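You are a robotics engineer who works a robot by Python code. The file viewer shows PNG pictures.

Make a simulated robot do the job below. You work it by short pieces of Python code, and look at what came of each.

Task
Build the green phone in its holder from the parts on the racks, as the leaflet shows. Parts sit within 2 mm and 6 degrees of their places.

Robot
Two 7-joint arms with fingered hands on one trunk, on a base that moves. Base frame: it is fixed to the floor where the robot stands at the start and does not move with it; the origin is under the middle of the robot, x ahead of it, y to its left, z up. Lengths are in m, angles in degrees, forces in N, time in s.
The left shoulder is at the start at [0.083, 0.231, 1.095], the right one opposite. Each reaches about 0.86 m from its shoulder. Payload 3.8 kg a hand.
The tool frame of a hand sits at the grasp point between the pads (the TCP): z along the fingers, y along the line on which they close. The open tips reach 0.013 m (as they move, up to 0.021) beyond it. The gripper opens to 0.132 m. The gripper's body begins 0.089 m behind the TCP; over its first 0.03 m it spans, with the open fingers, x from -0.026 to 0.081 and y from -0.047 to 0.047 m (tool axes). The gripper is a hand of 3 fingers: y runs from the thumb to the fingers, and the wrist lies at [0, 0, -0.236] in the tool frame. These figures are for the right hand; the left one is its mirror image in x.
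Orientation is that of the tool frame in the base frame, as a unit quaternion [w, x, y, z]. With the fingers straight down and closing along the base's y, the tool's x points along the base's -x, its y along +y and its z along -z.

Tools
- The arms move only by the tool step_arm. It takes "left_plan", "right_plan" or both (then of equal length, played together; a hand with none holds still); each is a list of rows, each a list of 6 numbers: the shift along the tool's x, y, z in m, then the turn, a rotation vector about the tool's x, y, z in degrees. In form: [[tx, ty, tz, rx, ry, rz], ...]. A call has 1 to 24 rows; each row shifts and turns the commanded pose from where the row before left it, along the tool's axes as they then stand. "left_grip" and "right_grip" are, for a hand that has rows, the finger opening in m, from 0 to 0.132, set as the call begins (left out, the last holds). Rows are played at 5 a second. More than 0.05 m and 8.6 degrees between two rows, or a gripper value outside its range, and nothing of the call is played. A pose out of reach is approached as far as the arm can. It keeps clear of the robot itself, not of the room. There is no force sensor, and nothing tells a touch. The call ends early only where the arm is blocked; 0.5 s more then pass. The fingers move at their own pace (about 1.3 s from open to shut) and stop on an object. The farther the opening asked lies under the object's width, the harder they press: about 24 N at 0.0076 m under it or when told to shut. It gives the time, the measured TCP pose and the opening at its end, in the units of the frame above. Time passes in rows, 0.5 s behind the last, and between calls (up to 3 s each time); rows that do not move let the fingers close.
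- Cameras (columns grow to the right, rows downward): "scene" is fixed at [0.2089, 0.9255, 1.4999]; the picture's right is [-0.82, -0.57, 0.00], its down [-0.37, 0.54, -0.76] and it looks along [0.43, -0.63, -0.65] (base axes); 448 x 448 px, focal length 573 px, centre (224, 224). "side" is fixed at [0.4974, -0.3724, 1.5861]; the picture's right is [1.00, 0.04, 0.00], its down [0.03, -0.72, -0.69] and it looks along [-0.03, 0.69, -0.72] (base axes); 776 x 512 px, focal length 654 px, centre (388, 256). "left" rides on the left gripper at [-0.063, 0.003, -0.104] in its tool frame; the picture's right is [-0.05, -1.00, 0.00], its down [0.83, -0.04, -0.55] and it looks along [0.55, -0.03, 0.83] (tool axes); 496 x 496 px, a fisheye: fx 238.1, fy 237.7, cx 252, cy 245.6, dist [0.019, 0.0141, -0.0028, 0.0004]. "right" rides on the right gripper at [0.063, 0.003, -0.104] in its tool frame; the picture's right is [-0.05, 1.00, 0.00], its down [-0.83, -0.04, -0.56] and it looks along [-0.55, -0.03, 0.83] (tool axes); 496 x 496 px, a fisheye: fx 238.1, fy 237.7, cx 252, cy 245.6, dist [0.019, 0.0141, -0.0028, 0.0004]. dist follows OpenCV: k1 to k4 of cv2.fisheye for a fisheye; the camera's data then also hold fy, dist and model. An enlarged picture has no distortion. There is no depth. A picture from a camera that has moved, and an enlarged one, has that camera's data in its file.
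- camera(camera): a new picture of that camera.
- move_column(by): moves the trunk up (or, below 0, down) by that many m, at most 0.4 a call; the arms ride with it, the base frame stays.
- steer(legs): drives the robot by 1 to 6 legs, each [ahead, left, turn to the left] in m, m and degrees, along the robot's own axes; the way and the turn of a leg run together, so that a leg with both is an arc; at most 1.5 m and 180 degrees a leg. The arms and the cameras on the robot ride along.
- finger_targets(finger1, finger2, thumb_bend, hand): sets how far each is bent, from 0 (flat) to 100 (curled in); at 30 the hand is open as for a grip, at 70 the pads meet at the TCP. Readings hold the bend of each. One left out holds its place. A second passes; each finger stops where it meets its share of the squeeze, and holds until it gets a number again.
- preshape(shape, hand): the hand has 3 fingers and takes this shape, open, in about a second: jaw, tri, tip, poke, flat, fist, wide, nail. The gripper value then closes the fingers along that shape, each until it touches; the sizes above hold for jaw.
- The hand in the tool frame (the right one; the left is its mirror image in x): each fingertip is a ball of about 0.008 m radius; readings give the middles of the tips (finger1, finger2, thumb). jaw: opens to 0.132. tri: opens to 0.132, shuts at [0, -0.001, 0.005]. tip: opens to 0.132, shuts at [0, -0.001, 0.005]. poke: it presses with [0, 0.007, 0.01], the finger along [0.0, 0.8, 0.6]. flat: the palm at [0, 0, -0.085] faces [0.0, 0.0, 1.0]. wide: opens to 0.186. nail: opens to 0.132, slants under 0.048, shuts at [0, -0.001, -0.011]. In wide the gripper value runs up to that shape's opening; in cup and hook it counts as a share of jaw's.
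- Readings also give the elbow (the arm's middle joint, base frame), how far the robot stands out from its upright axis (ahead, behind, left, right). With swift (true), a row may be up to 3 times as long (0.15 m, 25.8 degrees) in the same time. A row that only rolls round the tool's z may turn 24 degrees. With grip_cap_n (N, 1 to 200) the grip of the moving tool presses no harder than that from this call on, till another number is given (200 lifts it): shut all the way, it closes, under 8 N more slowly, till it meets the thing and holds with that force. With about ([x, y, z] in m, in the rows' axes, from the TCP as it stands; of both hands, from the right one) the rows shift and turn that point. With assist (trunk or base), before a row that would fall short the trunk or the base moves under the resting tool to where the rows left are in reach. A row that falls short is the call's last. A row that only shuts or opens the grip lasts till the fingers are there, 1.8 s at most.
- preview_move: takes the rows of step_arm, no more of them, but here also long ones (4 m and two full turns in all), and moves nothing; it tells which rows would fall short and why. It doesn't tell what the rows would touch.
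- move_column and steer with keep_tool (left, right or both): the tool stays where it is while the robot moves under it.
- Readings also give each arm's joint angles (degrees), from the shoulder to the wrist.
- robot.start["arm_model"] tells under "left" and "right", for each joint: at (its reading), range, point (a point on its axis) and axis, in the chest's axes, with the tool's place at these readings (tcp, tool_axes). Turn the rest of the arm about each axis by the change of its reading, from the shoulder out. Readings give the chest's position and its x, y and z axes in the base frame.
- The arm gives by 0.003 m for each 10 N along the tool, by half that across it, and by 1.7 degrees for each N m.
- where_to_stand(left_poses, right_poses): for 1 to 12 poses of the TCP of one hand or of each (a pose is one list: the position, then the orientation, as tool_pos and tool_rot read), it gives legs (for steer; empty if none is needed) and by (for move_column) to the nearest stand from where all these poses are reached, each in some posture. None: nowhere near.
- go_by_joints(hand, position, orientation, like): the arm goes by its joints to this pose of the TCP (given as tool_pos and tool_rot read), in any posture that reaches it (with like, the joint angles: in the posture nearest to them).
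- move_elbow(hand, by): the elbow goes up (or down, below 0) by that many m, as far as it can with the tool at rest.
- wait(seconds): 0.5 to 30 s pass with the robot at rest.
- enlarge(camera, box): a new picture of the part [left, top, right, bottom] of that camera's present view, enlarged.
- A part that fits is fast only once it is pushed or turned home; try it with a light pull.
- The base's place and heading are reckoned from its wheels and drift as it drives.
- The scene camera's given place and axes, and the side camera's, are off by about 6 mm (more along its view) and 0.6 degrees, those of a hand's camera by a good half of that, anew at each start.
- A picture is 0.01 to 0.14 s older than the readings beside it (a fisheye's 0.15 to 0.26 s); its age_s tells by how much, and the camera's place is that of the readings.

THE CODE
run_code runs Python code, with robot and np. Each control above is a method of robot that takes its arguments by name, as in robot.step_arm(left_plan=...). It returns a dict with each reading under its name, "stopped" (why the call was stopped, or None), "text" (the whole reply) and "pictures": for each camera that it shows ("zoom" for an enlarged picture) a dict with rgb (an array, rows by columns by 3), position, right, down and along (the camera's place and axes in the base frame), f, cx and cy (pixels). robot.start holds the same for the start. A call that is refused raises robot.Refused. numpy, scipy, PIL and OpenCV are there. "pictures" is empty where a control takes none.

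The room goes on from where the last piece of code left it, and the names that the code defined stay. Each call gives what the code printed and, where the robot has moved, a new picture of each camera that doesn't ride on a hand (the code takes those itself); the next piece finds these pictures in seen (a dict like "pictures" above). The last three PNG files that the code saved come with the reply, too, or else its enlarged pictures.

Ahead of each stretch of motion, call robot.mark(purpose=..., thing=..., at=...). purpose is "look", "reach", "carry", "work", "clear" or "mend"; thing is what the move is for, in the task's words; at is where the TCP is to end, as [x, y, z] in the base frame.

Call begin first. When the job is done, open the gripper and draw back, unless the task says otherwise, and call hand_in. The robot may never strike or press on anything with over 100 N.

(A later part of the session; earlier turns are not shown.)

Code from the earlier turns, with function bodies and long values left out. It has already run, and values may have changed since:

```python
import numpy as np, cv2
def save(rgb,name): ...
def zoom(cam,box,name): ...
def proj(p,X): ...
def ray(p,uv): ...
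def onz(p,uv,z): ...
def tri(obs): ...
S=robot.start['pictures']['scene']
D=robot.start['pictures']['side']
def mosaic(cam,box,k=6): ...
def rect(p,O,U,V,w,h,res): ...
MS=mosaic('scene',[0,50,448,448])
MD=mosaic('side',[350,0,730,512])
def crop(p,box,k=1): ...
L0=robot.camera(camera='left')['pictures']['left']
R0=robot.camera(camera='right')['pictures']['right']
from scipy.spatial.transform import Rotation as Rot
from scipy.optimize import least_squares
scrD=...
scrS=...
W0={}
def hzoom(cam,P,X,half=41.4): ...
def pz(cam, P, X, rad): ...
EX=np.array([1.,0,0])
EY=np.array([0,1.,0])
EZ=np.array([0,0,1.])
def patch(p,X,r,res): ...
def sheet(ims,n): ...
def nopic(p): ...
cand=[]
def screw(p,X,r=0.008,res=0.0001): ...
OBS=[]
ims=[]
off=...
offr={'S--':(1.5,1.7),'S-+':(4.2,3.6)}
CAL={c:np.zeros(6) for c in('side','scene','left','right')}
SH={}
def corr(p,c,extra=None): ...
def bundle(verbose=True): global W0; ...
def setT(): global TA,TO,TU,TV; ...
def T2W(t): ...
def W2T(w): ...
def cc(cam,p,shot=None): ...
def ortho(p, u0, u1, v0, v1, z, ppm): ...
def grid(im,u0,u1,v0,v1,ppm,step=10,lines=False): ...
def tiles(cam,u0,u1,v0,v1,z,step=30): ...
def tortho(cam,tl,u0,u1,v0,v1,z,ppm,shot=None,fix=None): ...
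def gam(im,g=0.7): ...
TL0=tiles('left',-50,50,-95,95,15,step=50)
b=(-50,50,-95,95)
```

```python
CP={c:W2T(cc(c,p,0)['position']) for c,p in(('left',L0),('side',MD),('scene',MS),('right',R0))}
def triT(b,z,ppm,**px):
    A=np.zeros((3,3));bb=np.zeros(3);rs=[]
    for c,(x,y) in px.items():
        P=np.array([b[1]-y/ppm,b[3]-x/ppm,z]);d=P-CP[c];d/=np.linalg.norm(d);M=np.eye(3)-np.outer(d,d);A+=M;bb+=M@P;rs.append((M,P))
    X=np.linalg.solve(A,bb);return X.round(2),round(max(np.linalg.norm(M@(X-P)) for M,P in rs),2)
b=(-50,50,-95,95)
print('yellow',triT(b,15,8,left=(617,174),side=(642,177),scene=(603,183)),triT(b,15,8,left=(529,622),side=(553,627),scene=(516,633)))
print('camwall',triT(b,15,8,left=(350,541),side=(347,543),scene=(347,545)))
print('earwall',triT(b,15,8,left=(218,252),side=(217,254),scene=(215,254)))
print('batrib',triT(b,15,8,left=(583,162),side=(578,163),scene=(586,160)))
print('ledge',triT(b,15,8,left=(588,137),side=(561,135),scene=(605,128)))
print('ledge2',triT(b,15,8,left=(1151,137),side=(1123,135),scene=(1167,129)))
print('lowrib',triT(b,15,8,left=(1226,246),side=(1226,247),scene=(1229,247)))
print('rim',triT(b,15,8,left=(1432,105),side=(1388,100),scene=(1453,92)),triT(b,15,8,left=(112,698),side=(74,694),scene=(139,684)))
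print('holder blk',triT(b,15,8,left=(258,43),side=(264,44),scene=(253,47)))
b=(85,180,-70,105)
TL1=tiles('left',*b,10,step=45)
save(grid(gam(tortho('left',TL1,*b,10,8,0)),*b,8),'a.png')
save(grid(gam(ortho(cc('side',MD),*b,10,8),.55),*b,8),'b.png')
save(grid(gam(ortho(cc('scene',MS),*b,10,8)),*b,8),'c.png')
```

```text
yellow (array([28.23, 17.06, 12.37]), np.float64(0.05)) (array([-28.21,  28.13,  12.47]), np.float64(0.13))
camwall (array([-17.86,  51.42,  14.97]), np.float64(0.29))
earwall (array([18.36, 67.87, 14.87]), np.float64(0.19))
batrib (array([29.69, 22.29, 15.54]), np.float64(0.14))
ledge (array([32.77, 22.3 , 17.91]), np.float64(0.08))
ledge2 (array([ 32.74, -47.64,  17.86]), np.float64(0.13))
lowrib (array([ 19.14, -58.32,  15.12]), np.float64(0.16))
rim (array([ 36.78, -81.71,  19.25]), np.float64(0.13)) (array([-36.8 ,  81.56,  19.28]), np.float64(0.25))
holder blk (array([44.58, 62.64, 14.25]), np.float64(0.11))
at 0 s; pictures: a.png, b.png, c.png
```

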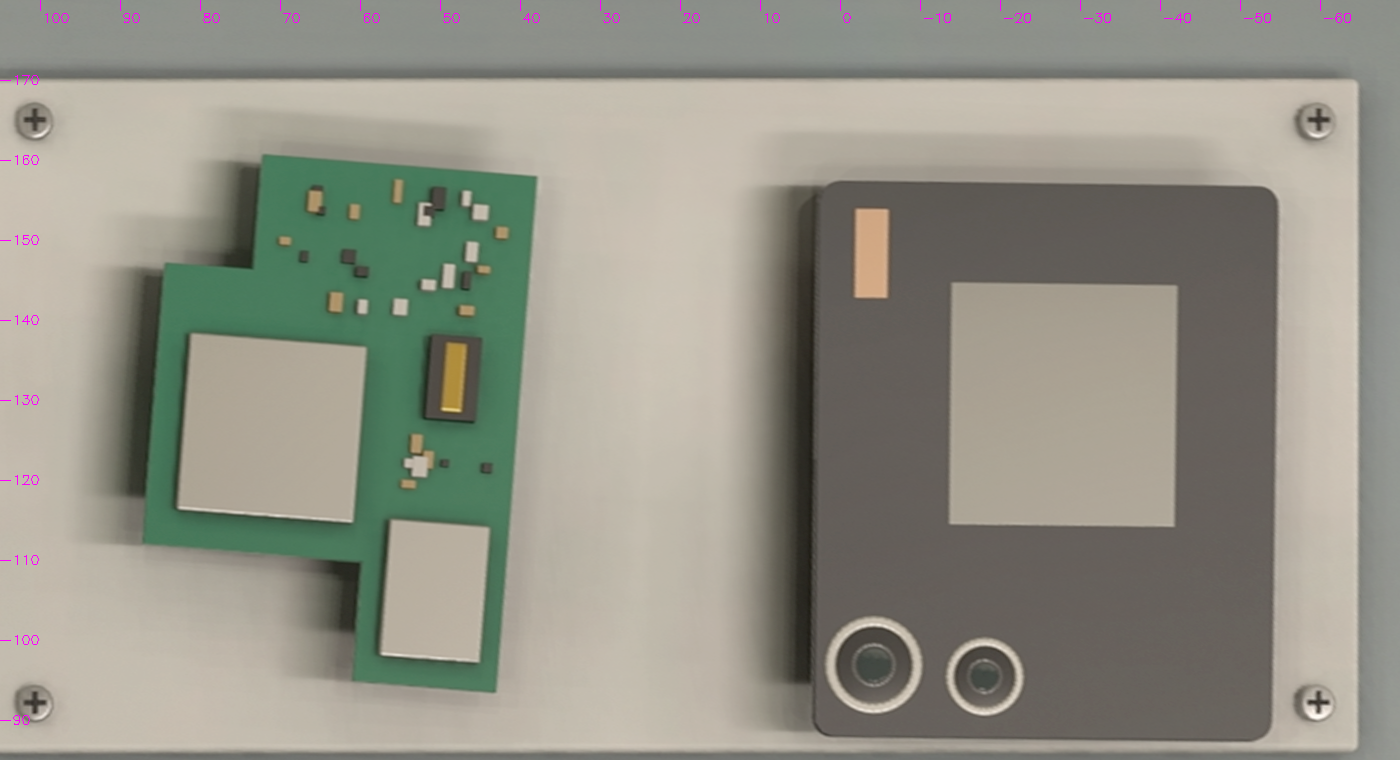

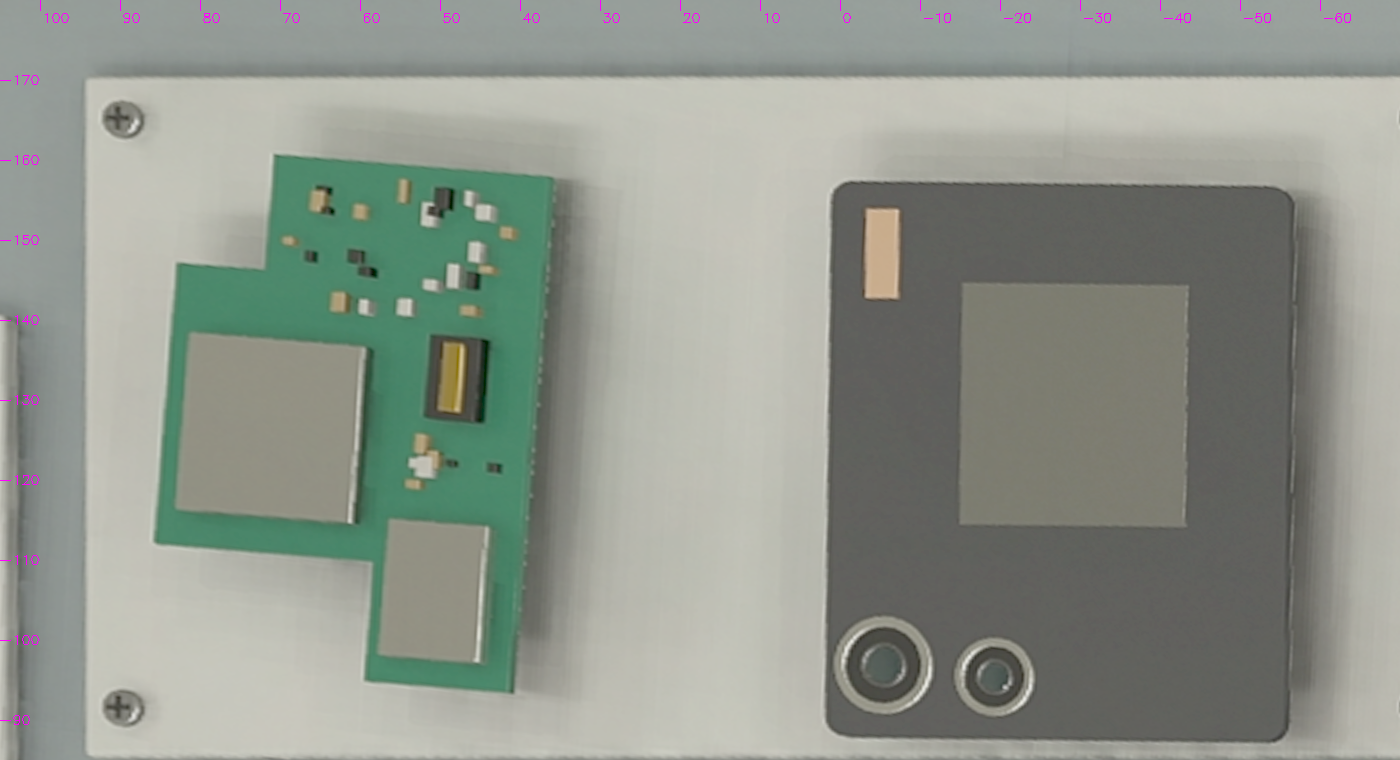

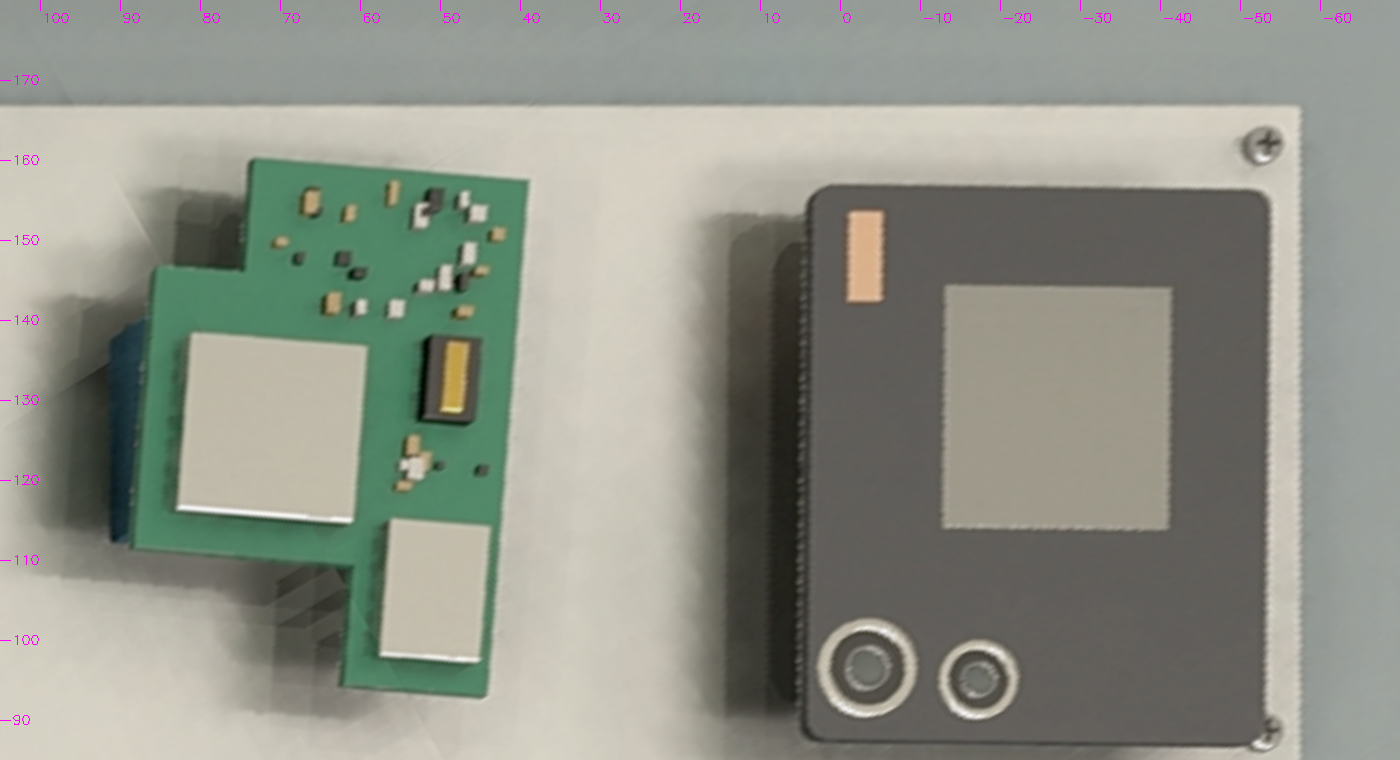

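```python
b=(85,180,-70,105)
BD=[triT(b,10,8,left=l,side=s,scene=c) for l,s,c in(((263,154),(274,155),(254,158)),((538,177),(550,177),(529,180)),((497,692),(510,692),(487,695)),((352,681),(365,680),(343,684)),((143,543),(155,543),(135,546)),((165,263),(177,263),(157,266)))]
for x in BD:print('board',x)
print('shield',triT(b,10,8,left=(367,347),side=(367,347),scene=(368,346)))
print('conn',triT(b,10,8,left=(467,343),side=(461,343),scene=(468,342)))
for l,s,c in(((951,282),(962,282),(944,285)),((1178,285),(1189,285),(1172,288)),((1175,527),(1186,527),(1169,529)),((949,524),(960,524),(942,528))):print('ucover sq',triT(b,10,8,left=l,side=s,scene=c))
print('ucover',triT(b,10,8,left=(1278,186),side=(1291,186),scene=(1271,190)),triT(b,10,8,left=(815,735),side=(826,736),scene=(806,739)))
print('lens',triT(b,10,8,left=(874,664),side=(882,664),scene=(867,667)))
print('plate',triT(b,10,8,left=(1358,79),side=(1430,76),scene=(1301,105)))
b=(-65,145,-295,-100)
TL2=tiles('left',*b,3,step=45)
save(grid(gam(tortho('left',TL2,*b,3,6,0)),*b,6),'a.png')
save(grid(gam(ortho(cc('side',MD),*b,3,6),.55),*b,6),'b.png')
save(grid(gam(ortho(cc('scene',MS),*b,3,6)),*b,6),'c.png')
```

```text
board (array([161.1 ,  71.98,   8.67]), np.float64(0.1))
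board (array([158.32,  37.48,   8.6 ]), np.float64(0.06))
board (array([93.83, 42.6 ,  8.47]), np.float64(0.11))
board (array([95.23, 60.74,  8.51]), np.float64(0.12))
board (array([112.44,  86.95,   8.64]), np.float64(0.05))
board (array([147.53,  84.19,   8.64]), np.float64(0.03))
shield (array([136.64,  59.11,  10.07]), np.float64(0.06))
conn (array([136.99,  46.85,  10.5 ]), np.float64(0.11))
ucover sq (array([145.09, -14.28,   8.8 ]), np.float64(0.03))
ucover sq (array([144.69, -42.74,   8.86]), np.float64(0.02))
ucover sq (array([114.41, -42.35,   8.87]), np.float64(0.07))
ucover sq (array([114.74, -14.04,   8.79]), np.float64(0.07))
ucover (array([157.13, -55.36,   8.66]), np.float64(0.06)) (array([88.3 ,  2.81,  8.69]), np.float64(0.1))
lens (array([97.18, -4.49,  9.02]), np.float64(0.09))
plate (array([172.82, -67.98,   1.62]), np.float64(0.83))
at 0 s; pictures: a.png, b.png, c.png
```

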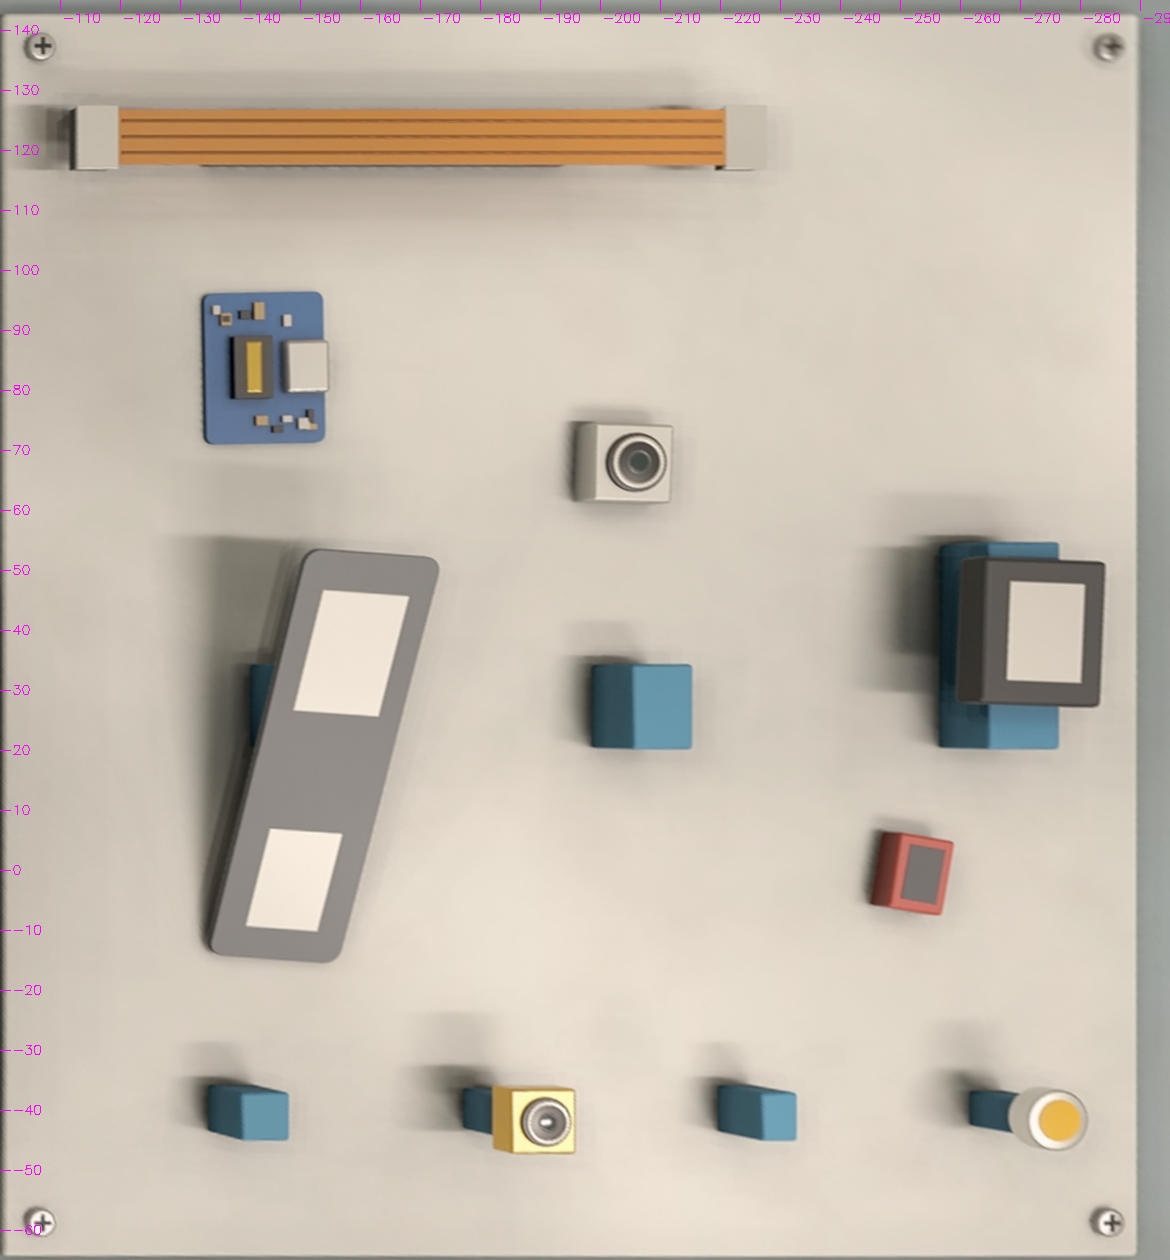

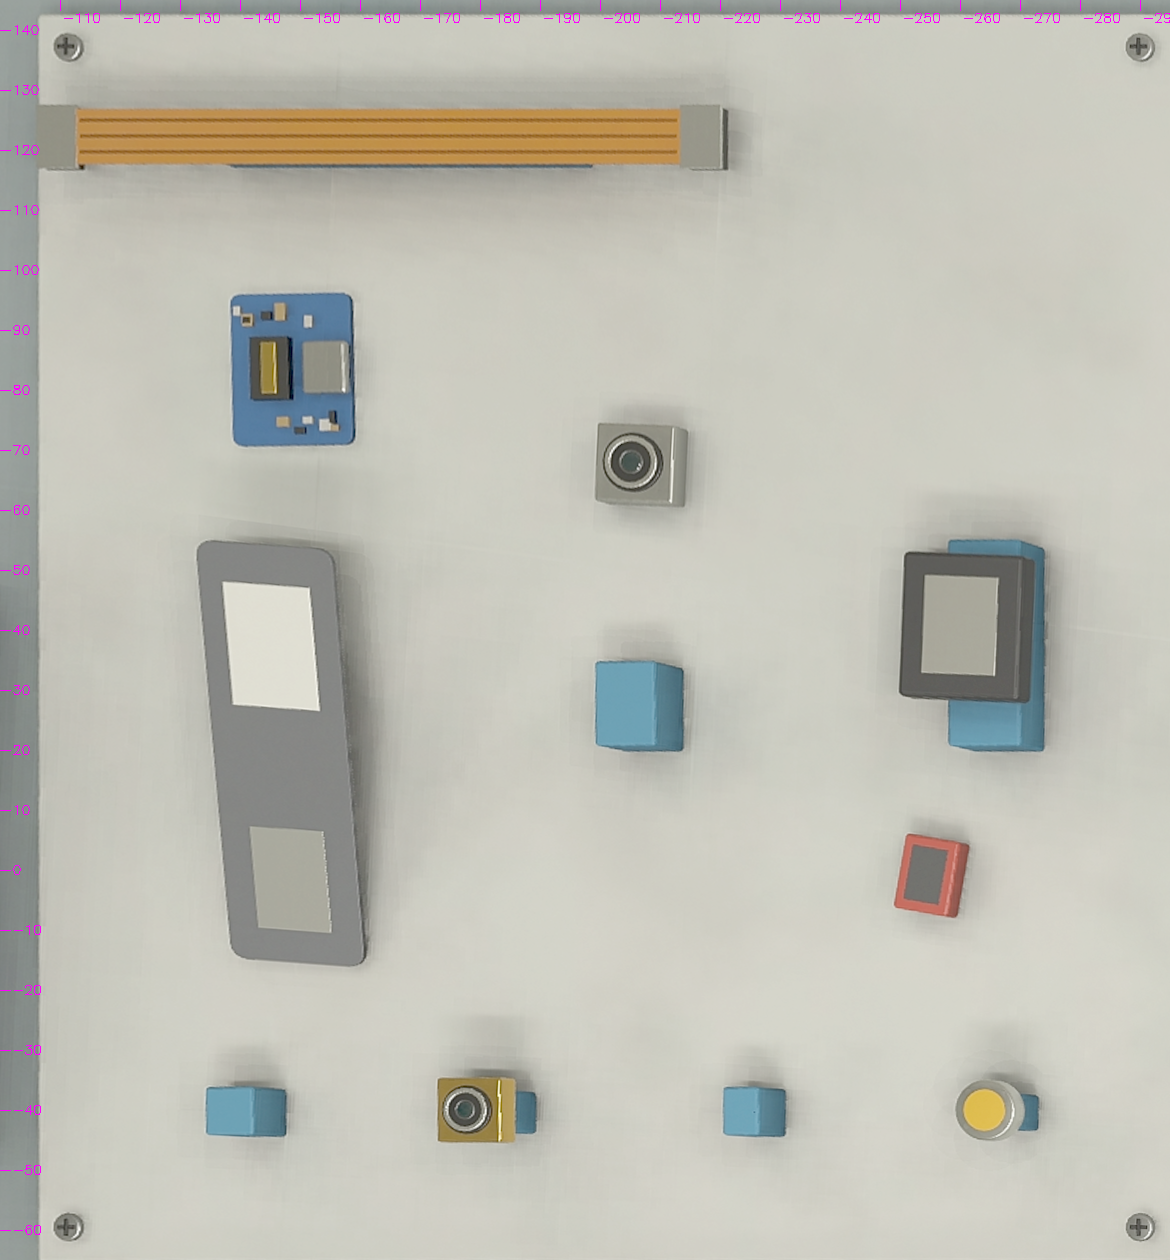

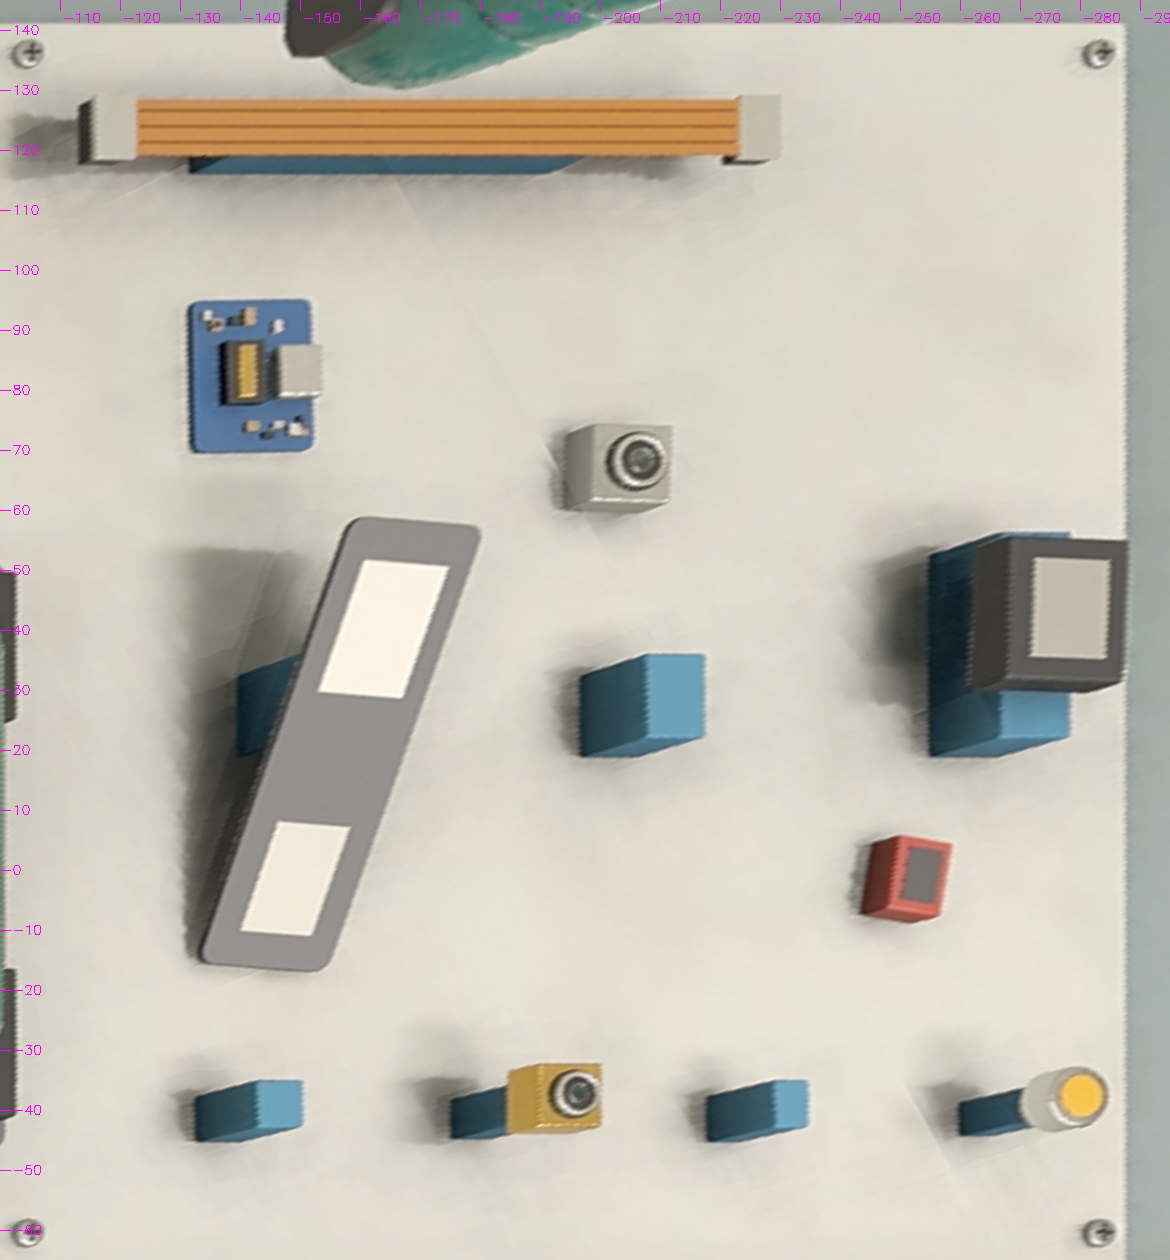

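```python
b=(-65,145,-295,-100)
def TT(name,*l):
    o=[triT(b,zz,pp,left=a,side=s,scene=c) for a,s,c in l];X=np.array([x[0] for x in o]);print(name,'mean',X.mean(0).round(2),'res',[float(x[1]) for x in o]);print(X);return X
zz,pp=3,6
PT={}
PT['post']=TT('post',((692,664),(654,661),(706,654)),((692,749),(654,746),(706,739)))
TT('postfoot',((591,747),(626,750),(580,757)))
PT['silver']=TT('silver',((598,423),(598,423),(597,423)),((673,425),(673,425),(672,425)),((671,502),(671,502),(669,502)),((596,500),(596,500),(595,500)))
TT('silverlens',((638,461),(630,461),(642,460)))
PT['gold']=TT('gold',((513,1087),(438,1078),(539,1063)),((576,1088),(500,1079),(602,1064)),((575,1154),(499,1142),(601,1129)))
TT('goldlens',((546,1122),(464,1109),(578,1093)))
PT['red']=TT('red',((901,833),(906,834),(899,835)),((954,841),(959,842),(952,843)),((942,915),(948,915),(940,916)),((890,907),(895,907),(888,908)))
PT['motor']=TT('motor',((1060,1120),(984,1109),(1082,1095)))
PT['spk']=TT('speaker sq',((1010,581),(925,575),(1033,557)),((1085,583),(999,577),(1110,559)),((1082,683),(995,676),(1107,659)),((1007,681),(921,674),(1030,657)))
TT('speaker',((1105,561),(1019,555),(1129,539)),((1100,707),(1014,698),(1124,681)))
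PT['blue']=TT('blue',((204,293),(231,294),(192,300)),((323,291),(351,292),(311,298)),((326,442),(353,444),(314,450)),((206,444),(233,446),(194,452)))
TT('blueconn',((262,342),(274,342),(256,345)));TT('usb',((329,340),(345,341),(322,344)))
PT['flex']=TT('flex',((119,105),(77,105),(137,96)),((119,168),(77,168),(137,159)),((725,105),(680,105),(739,95)),((725,168),(680,168),(739,158)),((767,105),(722,105),(781,95)))
PT['lcov']=TT('lower cover squares',((324,590),(223,582),(365,559)),((409,596),(309,588),(450,566)),((379,716),(320,711),(404,699)),((294,710),(233,704),(318,692)),((270,828),(250,826),(278,821)),((342,834),(323,831),(351,827)),((318,931),(331,933),(313,936)),((246,926),(258,927),(241,930)))
b=(-65,145,115,300)
TL3=tiles('left',*b,10,step=55)
save(grid(gam(tortho('left',TL3,*b,10,5,0)),*b,5),'a.png')
save(grid(gam(ortho(cc('side',MD),*b,10,5),.55),*b,5),'b.png')
save(grid(gam(ortho(cc('scene',MS),*b,10,5)),*b,5),'c.png')
```

```text
post mean [  27.16 -211.58    7.54] res [0.13, 0.14]
[[  34.18 -211.58    7.54]
 [  20.13 -211.58    7.53]]
postfoot mean [  20.46 -201.94   -1.16] res [0.09]
[[  20.46 -201.94   -1.16]]
silver mean [  67.94 -205.72    2.94] res [0.05, 0.05, 0.1, 0.05]
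[[  74.52 -199.64    2.95]
 [  74.18 -212.14    2.95]
 [  61.37 -211.79    2.9 ]
 [  61.68 -199.31    2.95]]
silverlens mean [  67.97 -205.59    4.01] res [0.14]
[[  67.97 -205.59    4.01]]
gold mean [ -38.61 -185.29   11.95] res [0.22, 0.23, 0.18]
[[ -34.96 -178.51   11.91]
 [ -35.13 -188.76   11.97]
 [ -45.74 -188.6    11.98]]
goldlens mean [ -40.29 -183.33   12.94] res [0.09]
[[ -40.29 -183.33   12.94]]
red mean [  -0.7  -254.18    2.38] res [0.05, 0.05, 0.09, 0.07]
[[   6.09 -250.7     2.39]
 [   4.75 -259.54    2.39]
 [  -7.47 -257.64    2.31]
 [  -6.15 -248.85    2.41]]
motor mean [ -40.2  -268.21   11.55] res [0.02]
[[ -40.2  -268.21   11.55]]
speaker sq mean [  39.42 -264.78   12.63] res [0.18, 0.09, 0.06, 0.13]
[[  47.78 -258.95   12.52]
 [  47.41 -271.19   12.66]
 [  31.06 -270.61   12.75]
 [  31.43 -258.37   12.6 ]]
speaker mean [  39.15 -274.07   12.6 ] res [0.09, 0.16]
[[  50.93 -274.5    12.58]
 [  27.37 -273.64   12.62]]
blue mean [  84.22 -146.43   -0.5 ] res [0.04, 0.06, 0.06, 0.03]
[[  96.76 -136.22   -0.48]
 [  97.12 -156.26   -0.56]
 [  71.66 -156.67   -0.46]
 [  71.33 -136.56   -0.49]]
blueconn mean [  88.28 -144.66    1.42] res [0.08]
[[  88.28 -144.66    1.42]]
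usb mean [  88.63 -156.21    0.97] res [0.06]
[[  88.63 -156.21    0.97]]
flex mean [ 122.02 -177.76    8.28] res [0.11, 0.15, 0.08, 0.1, 0.07]
[[ 126.13 -116.54    8.34]
 [ 115.72 -116.54    8.33]
 [ 126.21 -216.26    8.24]
 [ 115.81 -216.26    8.24]
 [ 126.22 -223.2     8.23]]
lower cover squares mean [  17.13 -150.16    8.18] res [0.1, 0.1, 0.17, 0.11, 0.07, 0.1, 0.05, 0.06]
[[  46.15 -145.34   15.47]
 [  45.15 -159.32   15.29]
 [  25.58 -158.02   10.33]
 [  26.66 -143.81   10.52]
 [   7.14 -143.29    5.51]
 [   6.2  -155.36    5.45]
 [ -10.37 -154.15    1.37]
 [  -9.44 -142.01    1.48]]
at 0 s; pictures: a.png, b.png, c.png
```

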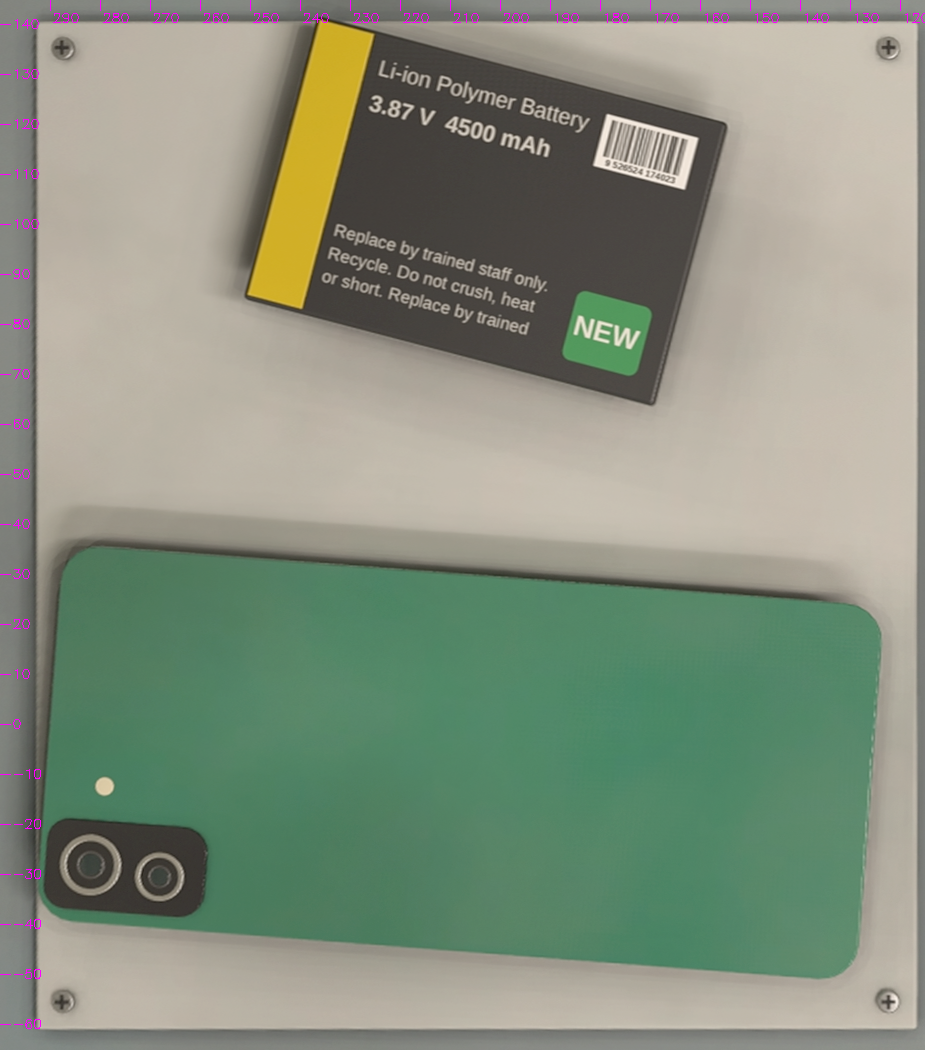

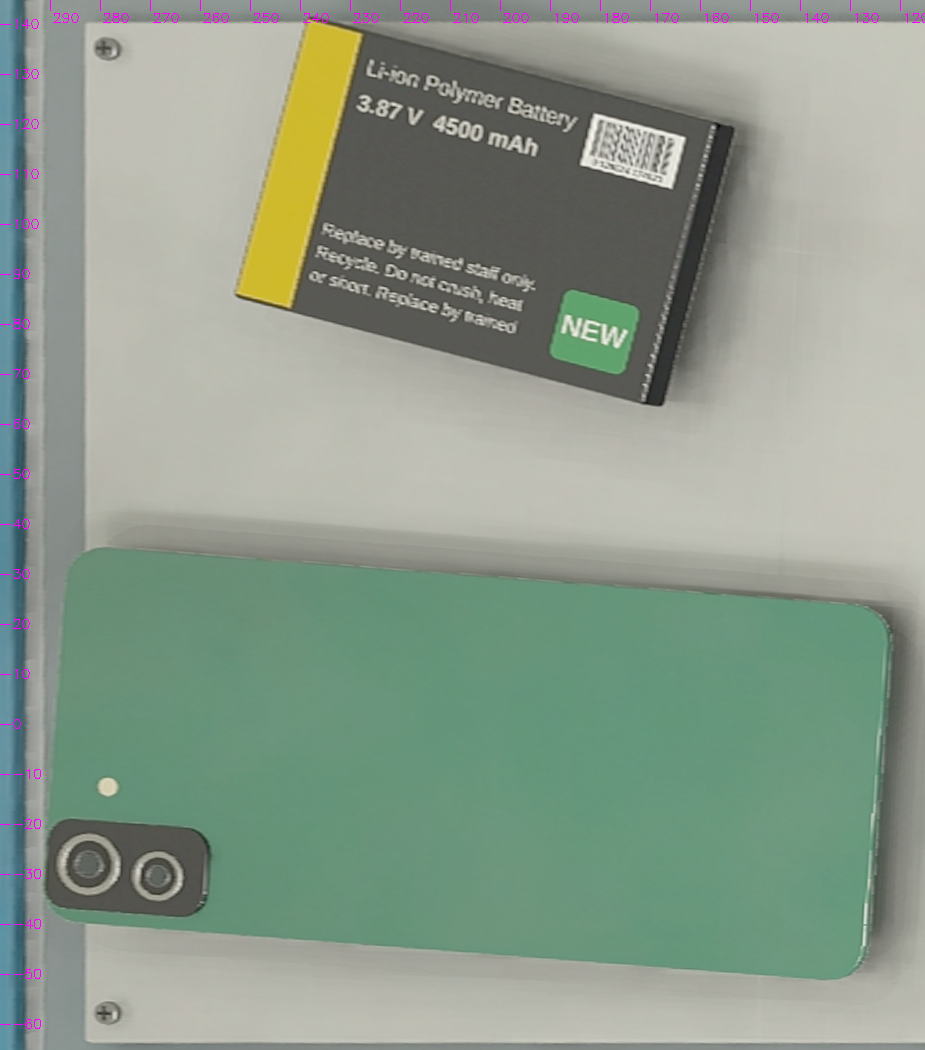

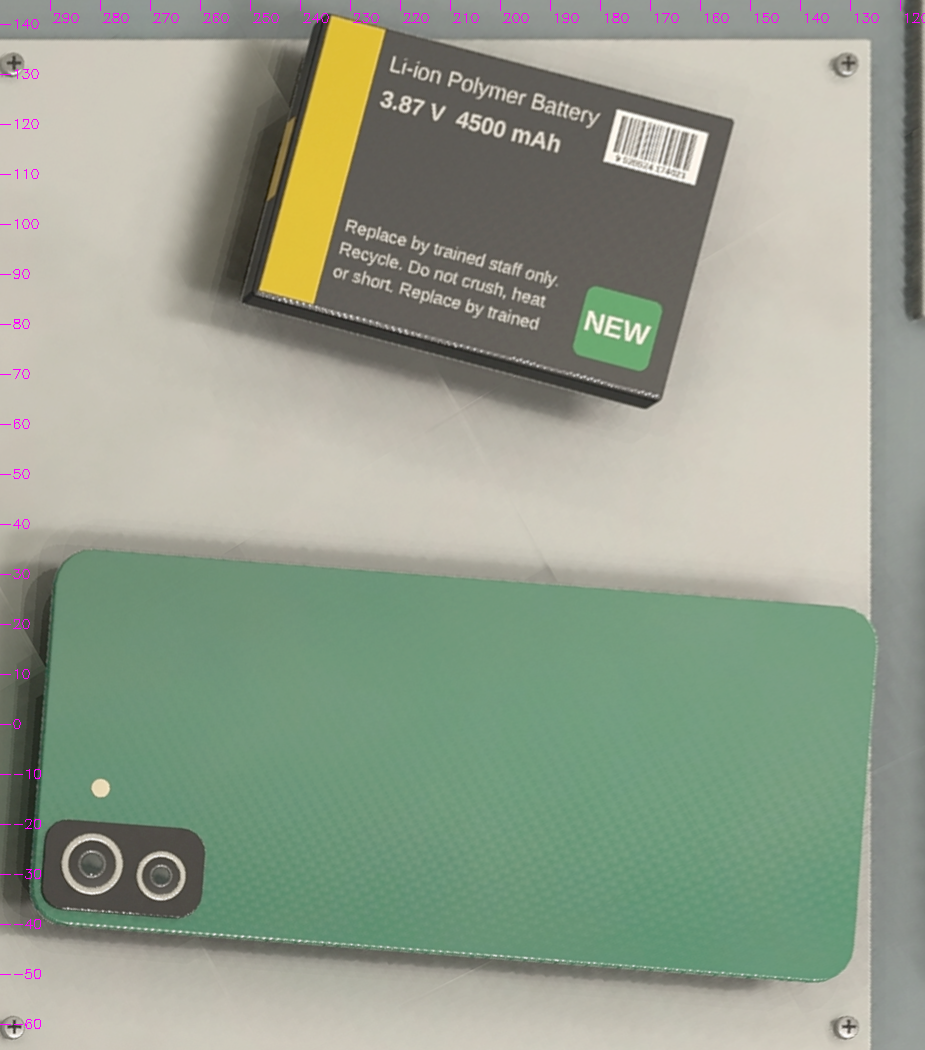

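```python
b=(-65,145,115,300);zz,pp=10,5
PT['bat']=TT('battery',((375,33),(363,32),(386,29)),((303,308),(291,308),(315,304)),((698,137),(686,136),(709,132)),((593,166),(581,166),(603,162)))
TT('bat corners',((727,123),(716,123),(735,119)),((245,297),(235,297),(256,293)),((654,405),(644,404),(663,400)))
TT('flash',((104.5,786),(108,786.5),(100.5,788)));TT('lens',((90.5,864.5),(88.5,864),(92,863.5)),((159.5,876),(157.5,875.5),(161,875)))
st=robot.start
def qR(q): return Rot.from_quat([q[1],q[2],q[3],q[0]]).as_matrix()
p0=np.array(st['left_tool_pos']);Rm=qR(st['left_tool_rot'])
z1=pz('scene',cc('scene',S),p0+Rm@[0,0.07,-0.01],0.03);z2=pz('scene',cc('scene',S),p0+Rm@[0,-0.07,-0.01],0.03)
z3=pz('side',cc('side',D),p0+Rm@[0,0.0,-0.0],0.07)
z4=pz('left',cc('left',L0),p0+Rm@[0,0.074,0.0],0.03);z5=pz('left',cc('left',L0),p0+Rm@[0,-0.074,0.0],0.03)
def mk(cam,z,pts,shot=None):
    im=z['rgb'].copy()
    for u,v in proj(cc(cam,z,shot),pts): cv2.circle(im,(int(u),int(v)),3,(255,0,0),-1)
    return im
tips=[p0+Rm@np.array(t) for t in st['left_fingertips']]
save(np.hstack([mk('scene',z1,tips),mk('scene',z2,tips)]),'a.png');save(mk('side',z3,tips),'b.png');save(np.hstack([mk('left',z4,tips),mk('left',z5,tips)]),'c.png')
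```

```text
battery mean [112.29 201.15  12.5 ] res [0.11, 0.11, 0.1, 0.06]
[[137.8  224.48  12.49]
 [ 82.94 238.74  12.62]
 [117.15 160.2   12.5 ]
 [111.28 181.17  12.4 ]]
bat corners mean [ 89.68 191.31  12.16] res [0.11, 0.09, 0.12]
[[119.95 154.58  12.08]
 [ 85.21 250.32  12.32]
 [ 63.88 169.02  12.09]]
flash mean [-12.27 279.4    9.17] res [0.04]
[[-12.27 279.4    9.17]]
lens mean [-28.98 274.9   10.38] res [0.04, 0.04]
[[-27.83 281.8   10.38]
 [-30.13 268.01  10.38]]
at 0 s; pictures: a.png, b.png, c.png
```

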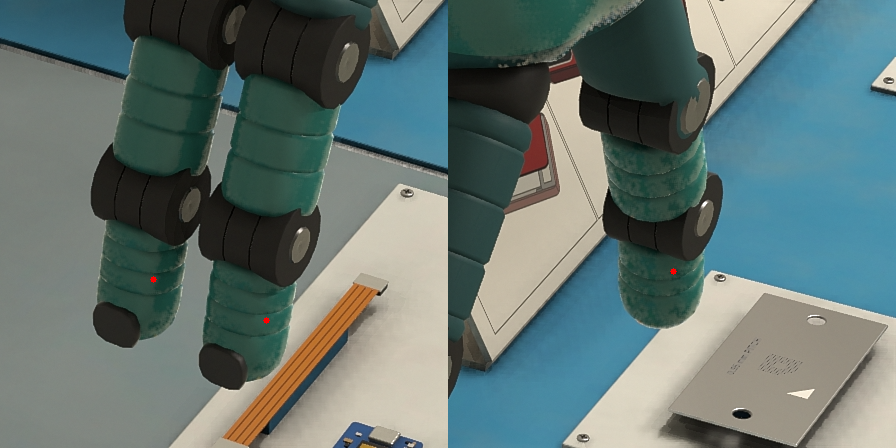

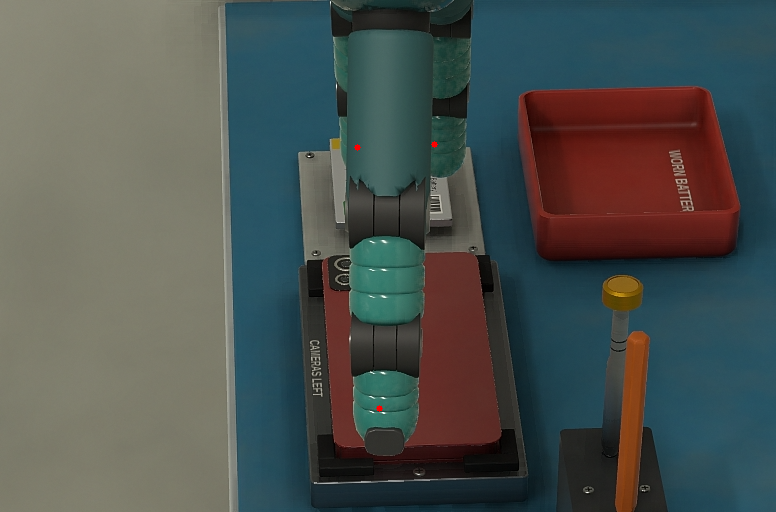

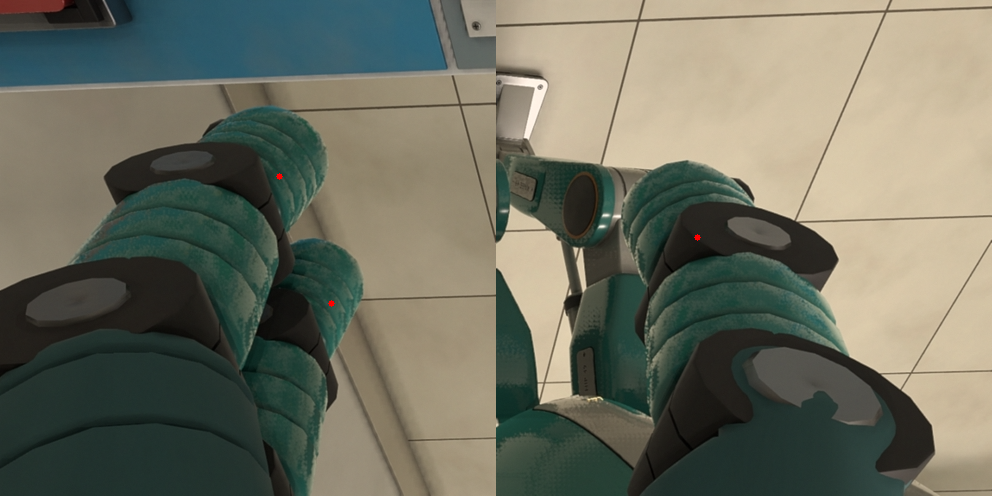

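```python
robot.mark(purpose='reach',thing='main board',at=[float(x) for x in T2W([128,62,20])])
r=robot.preshape(shape='nail',hand='left');print(r['text'])
def both(X,rad,name,hand=True):
    ims=[];out={}
    for cam in('side','scene')+(('left',) if hand else ()):
        P=robot.camera(camera=cam)['pictures'][cam];z=pz(cam,cc(cam,P),X,rad);out[cam]=z
        im=z['rgb'];h,w=im.shape[:2];im=im[:,(w-h)//2:(w+h)//2];ims.append(cv2.resize(gam(im,.75),(560,560),interpolation=cv2.INTER_CUBIC))
    save(np.hstack(ims),name);return out
o=both(np.array(r['left_tool_pos'])+[0,0,0.01],0.075,'a.png')
```

```text
t: 0.9
left_tool_pos: [0.4699, 0.4039, 1.1409]
left_tool_rot: [0.0, 0.0, 1.0, 0.0]
left_width: 0.1318
left_shape: nail
left_bend: [30.0, 30.0, 30.0]
left_fingertips: [[-0.0119, 0.0745, 0.0044], [0.0119, 0.0732, 0.005], [-0.0003, -0.0745, 0.0034]]
left_joint angles: [155.1, 90.6, -98.6, 81.0, -66.7, 115.2, -65.9]
left_elbow: [0.2178, 0.4862, 1.241]
right_tool_pos: [0.366, -0.0631, 1.0576]
right_tool_rot: [0.0, 0.001, 1.0, 0.0]
right_width: 0.1319
right_shape: jaw
right_bend: [30.0, 30.0, 30.0]
right_fingertips: [[0.0118, 0.0743, 0.0056], [-0.0128, 0.0738, 0.0053], [0.0001, -0.0752, 0.0035]]
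right_joint angles: [124.6, 51.8, -50.7, 114.1, 116.6, -110.2, 8.2]
right_elbow: [0.3787, -0.3394, 1.1792]
trunk travel left (down, up): [-0.375, 0.107]
robot x, y, heading: [-0.003, 0.0008, 0.0]
stands out: [0.558, 0.28, 0.557, 0.408]
chest position: [0.0405, -0.0009, 1.0749]
chest axes: [[0.8929, 0.0, -0.4503], [0.0, 1.0, 0.0], [0.4503, 0.0, 0.8929]]
at 1 s; pictures: scene, side, a.png
```

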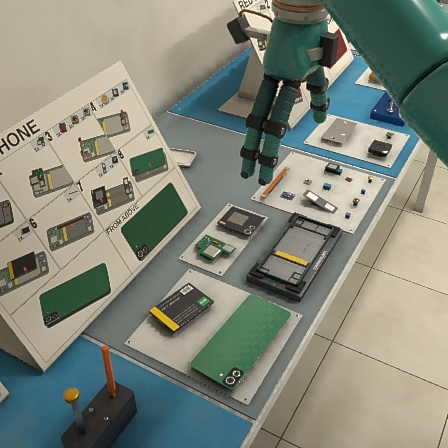

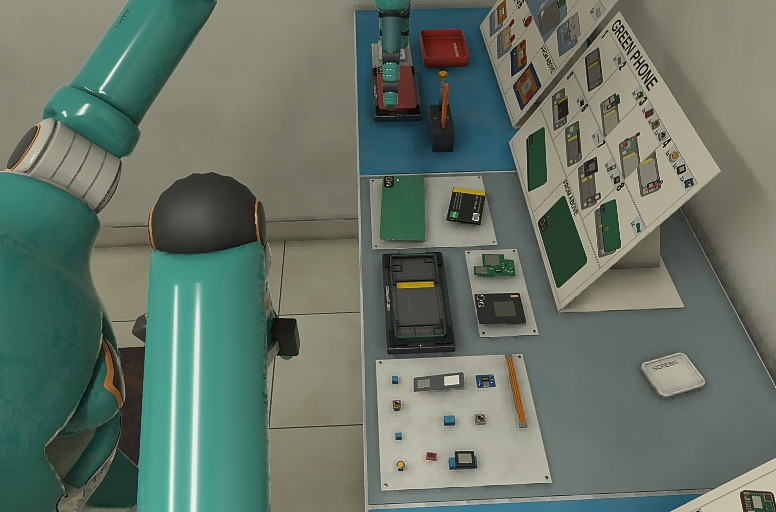

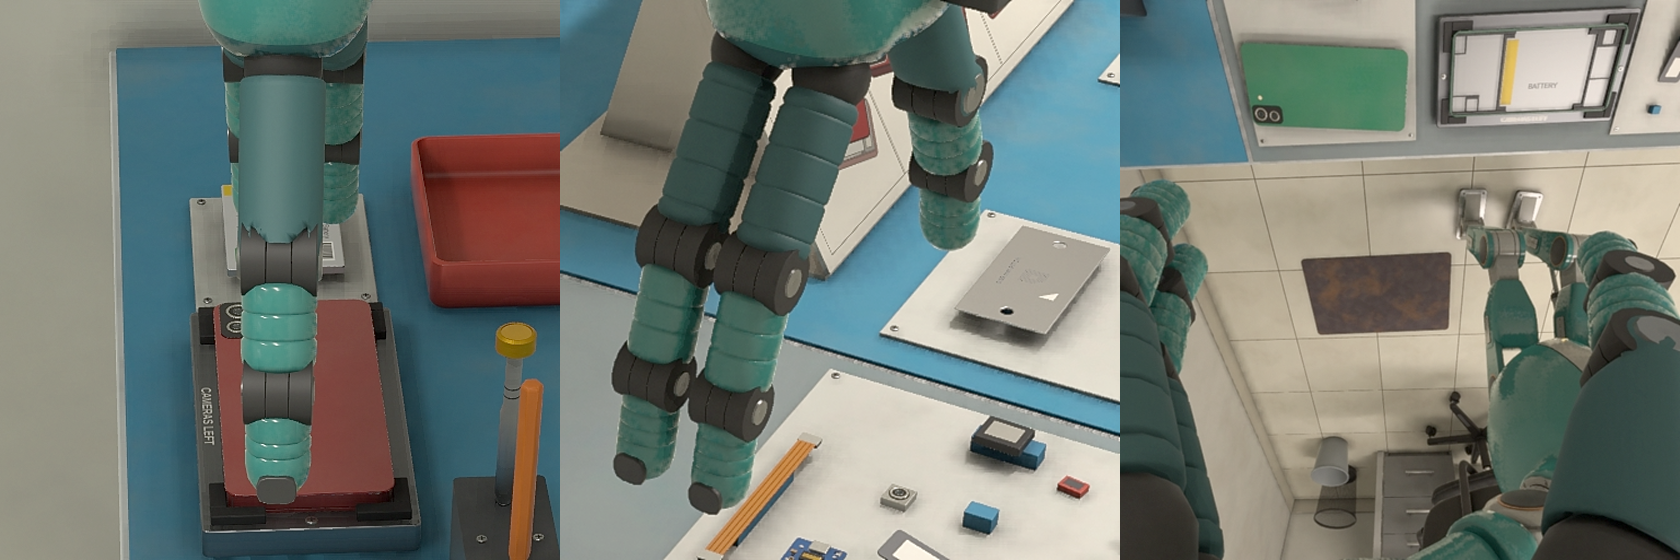

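```python
R_DOWN=np.diag([-1.,1,-1])
def Rz(d): return Rot.from_euler('z',d,degrees=True).as_matrix()
def RT(yaw,tu=0,tv=0):
    # tool orientation: yaw relative to the table frame, then tilts about table u and v
    return Rot.from_rotvec(np.radians(tu)*TU+np.radians(tv)*TV).as_matrix()@Rz(np.degrees(TA)+yaw)@R_DOWN
CMD={'p':np.array(st['left_tool_pos']),'R':qR(st['left_tool_rot'])};LAST=r;LOG=[]
def rows_of(poses):
    p,R=CMD['p'],CMD['R'];rows=[]
    for q,Q in poses:
        rows.append([float(x) for x in np.r_[R.T@(q-p),np.degrees(Rot.from_matrix(R.T@Q).as_rotvec())]]);p,R=q,Q
    return rows
def play(poses,grip=None,cap=None,quiet=False):
    global LAST
    rows=rows_of(poses);kw={}
    if grip is not None:kw['left_grip']=float(grip)
    if cap is not None:kw['grip_cap_n']=cap
    r=robot.step_arm(left_plan=rows,**kw);CMD['p'],CMD['R']=poses[-1][0].copy(),poses[-1][1].copy();LAST=r
    e=(np.array(r['left_tool_pos'])-CMD['p'])*1e3;er=np.degrees(Rot.from_matrix(qR(r['left_tool_rot'])@CMD['R'].T).as_rotvec())
    LOG.append((CMD['p'].copy(),CMD['R'].copy(),r))
    if not quiet or r['stopped']:print('t',r['t'],'n',len(rows),'cmdT',W2T(CMD['p']).round(1),'err',e.round(1),er.round(2),'w',r['left_width'],'stopped',r['stopped'])
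    return r
def path(ctrl,R1=None,n=None,vmax=0.035,wmax=7.,rspan=(0,1)):
    # Bezier curve from the commanded pose through control points ctrl (base frame), eased
    P=np.array([CMD['p']]+[np.asarray(c,float) for c in ctrl]);R0=CMD['R'];R1=R0 if R1 is None else R1
    t=np.linspace(0,1,400);from scipy.special import comb;m=len(P)-1
    B=sum(comb(m,i)*(t**i*(1-t)**(m-i))[:,None]*P[i] for i in range(m+1))
    s=np.r_[0,np.cumsum(np.linalg.norm(np.diff(B,axis=0),axis=1))];L=s[-1]
    w=Rot.from_matrix(R0.T@R1).as_rotvec()
    if n is None:n=int(max(2,np.ceil(1.5*L/vmax),np.ceil(1.5*np.degrees(np.linalg.norm(w))/wmax/(rspan[1]-rspan[0]))))
    n=min(n,24);out=[];ease=lambda x:x*x*(3-2*x)
    for k in range(1,n+1):
        e=ease(k/n);q=np.array([np.interp(e*L,s,B[:,j]) for j in range(3)]) if L>1e-7 else P[-1].copy()
        er=ease(np.clip((k/n-rspan[0])/(rspan[1]-rspan[0]),0,1))
        out.append((q,R0@Rot.from_rotvec(w*er).as_matrix()))
    return out
def hold(n): return [(CMD['p'].copy(),CMD['R'].copy())]*n
B0=np.array([93.83,42.6]);ba=np.radians(-4.54);Rb=np.array([[np.cos(ba),-np.sin(ba)],[np.sin(ba),np.cos(ba)]])
BC=B0+Rb@[32.35,22.85];print(BC)
tgt=T2W([BC[0],BC[1],70])
ps=path([tgt+[0,0,0.1],tgt],RT(-4.54))
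print(robot.preview_move(left_plan=rows_of(ps))['text'])
r=play(ps,grip=0.048);print(r['text'])
o=both(np.array(r['left_tool_pos'])+[0,0,0.005],0.045,'a.png')
```

```text
[127.8872  62.8176]
every row is in reach
left fingertips at the last pose, as now bent (base frame): [[0.648, 0.418, 0.887], [0.624, 0.418, 0.887], [0.637, 0.269, 0.888]]
t 4.0 n 14 cmdT [127.9  62.8  70. ] err [2.  1.6 0.2] [-0.    0.11  0.29] w 0.0488 stopped None
t: 4.0
left_tool_pos: [0.6373, 0.3452, 0.8917]
left_tool_rot: [-0.001, -0.006, 1.0, 0.0]
left_width: 0.0488
left_shape: nail
left_bend: [59.0, 59.0, 42.0]
left_fingertips: [[-0.0124, 0.0317, -0.0097], [0.0121, 0.0315, -0.0108], [0.0001, -0.0324, -0.0121]]
left_joint angles: [122.2, 65.5, -102.1, 61.0, -67.7, 81.5, -71.5]
left_elbow: [0.3483, 0.4087, 1.1635]
right_tool_pos: [0.366, -0.0629, 1.0572]
right_tool_rot: [0.0, 0.001, 1.0, 0.0]
right_width: 0.1319
right_shape: jaw
right_bend: [30.0, 30.0, 30.0]
right_fingertips: [[0.0118, 0.0743, 0.0056], [-0.0128, 0.0738, 0.0053], [0.0001, -0.0752, 0.0035]]
right_joint angles: [123.5, 51.8, -51.2, 114.6, 116.1, -109.6, 8.0]
right_elbow: [0.3776, -0.3406, 1.1816]
left joints allow a turn about the tool's z of: [100.0, -250.0]
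trunk travel left (down, up): [-0.375, 0.107]
robot x, y, heading: [-0.003, 0.0008, 0.0]
stands out: [0.725, 0.28, 0.484, 0.409]
chest position: [0.04, 0.0012, 1.0795]
chest axes: [[0.8969, -0.0001, -0.4421], [0.0, 1.0, -0.0001], [0.4421, 0.0001, 0.8969]]
at 4 s; pictures: scene, side, a.png
```

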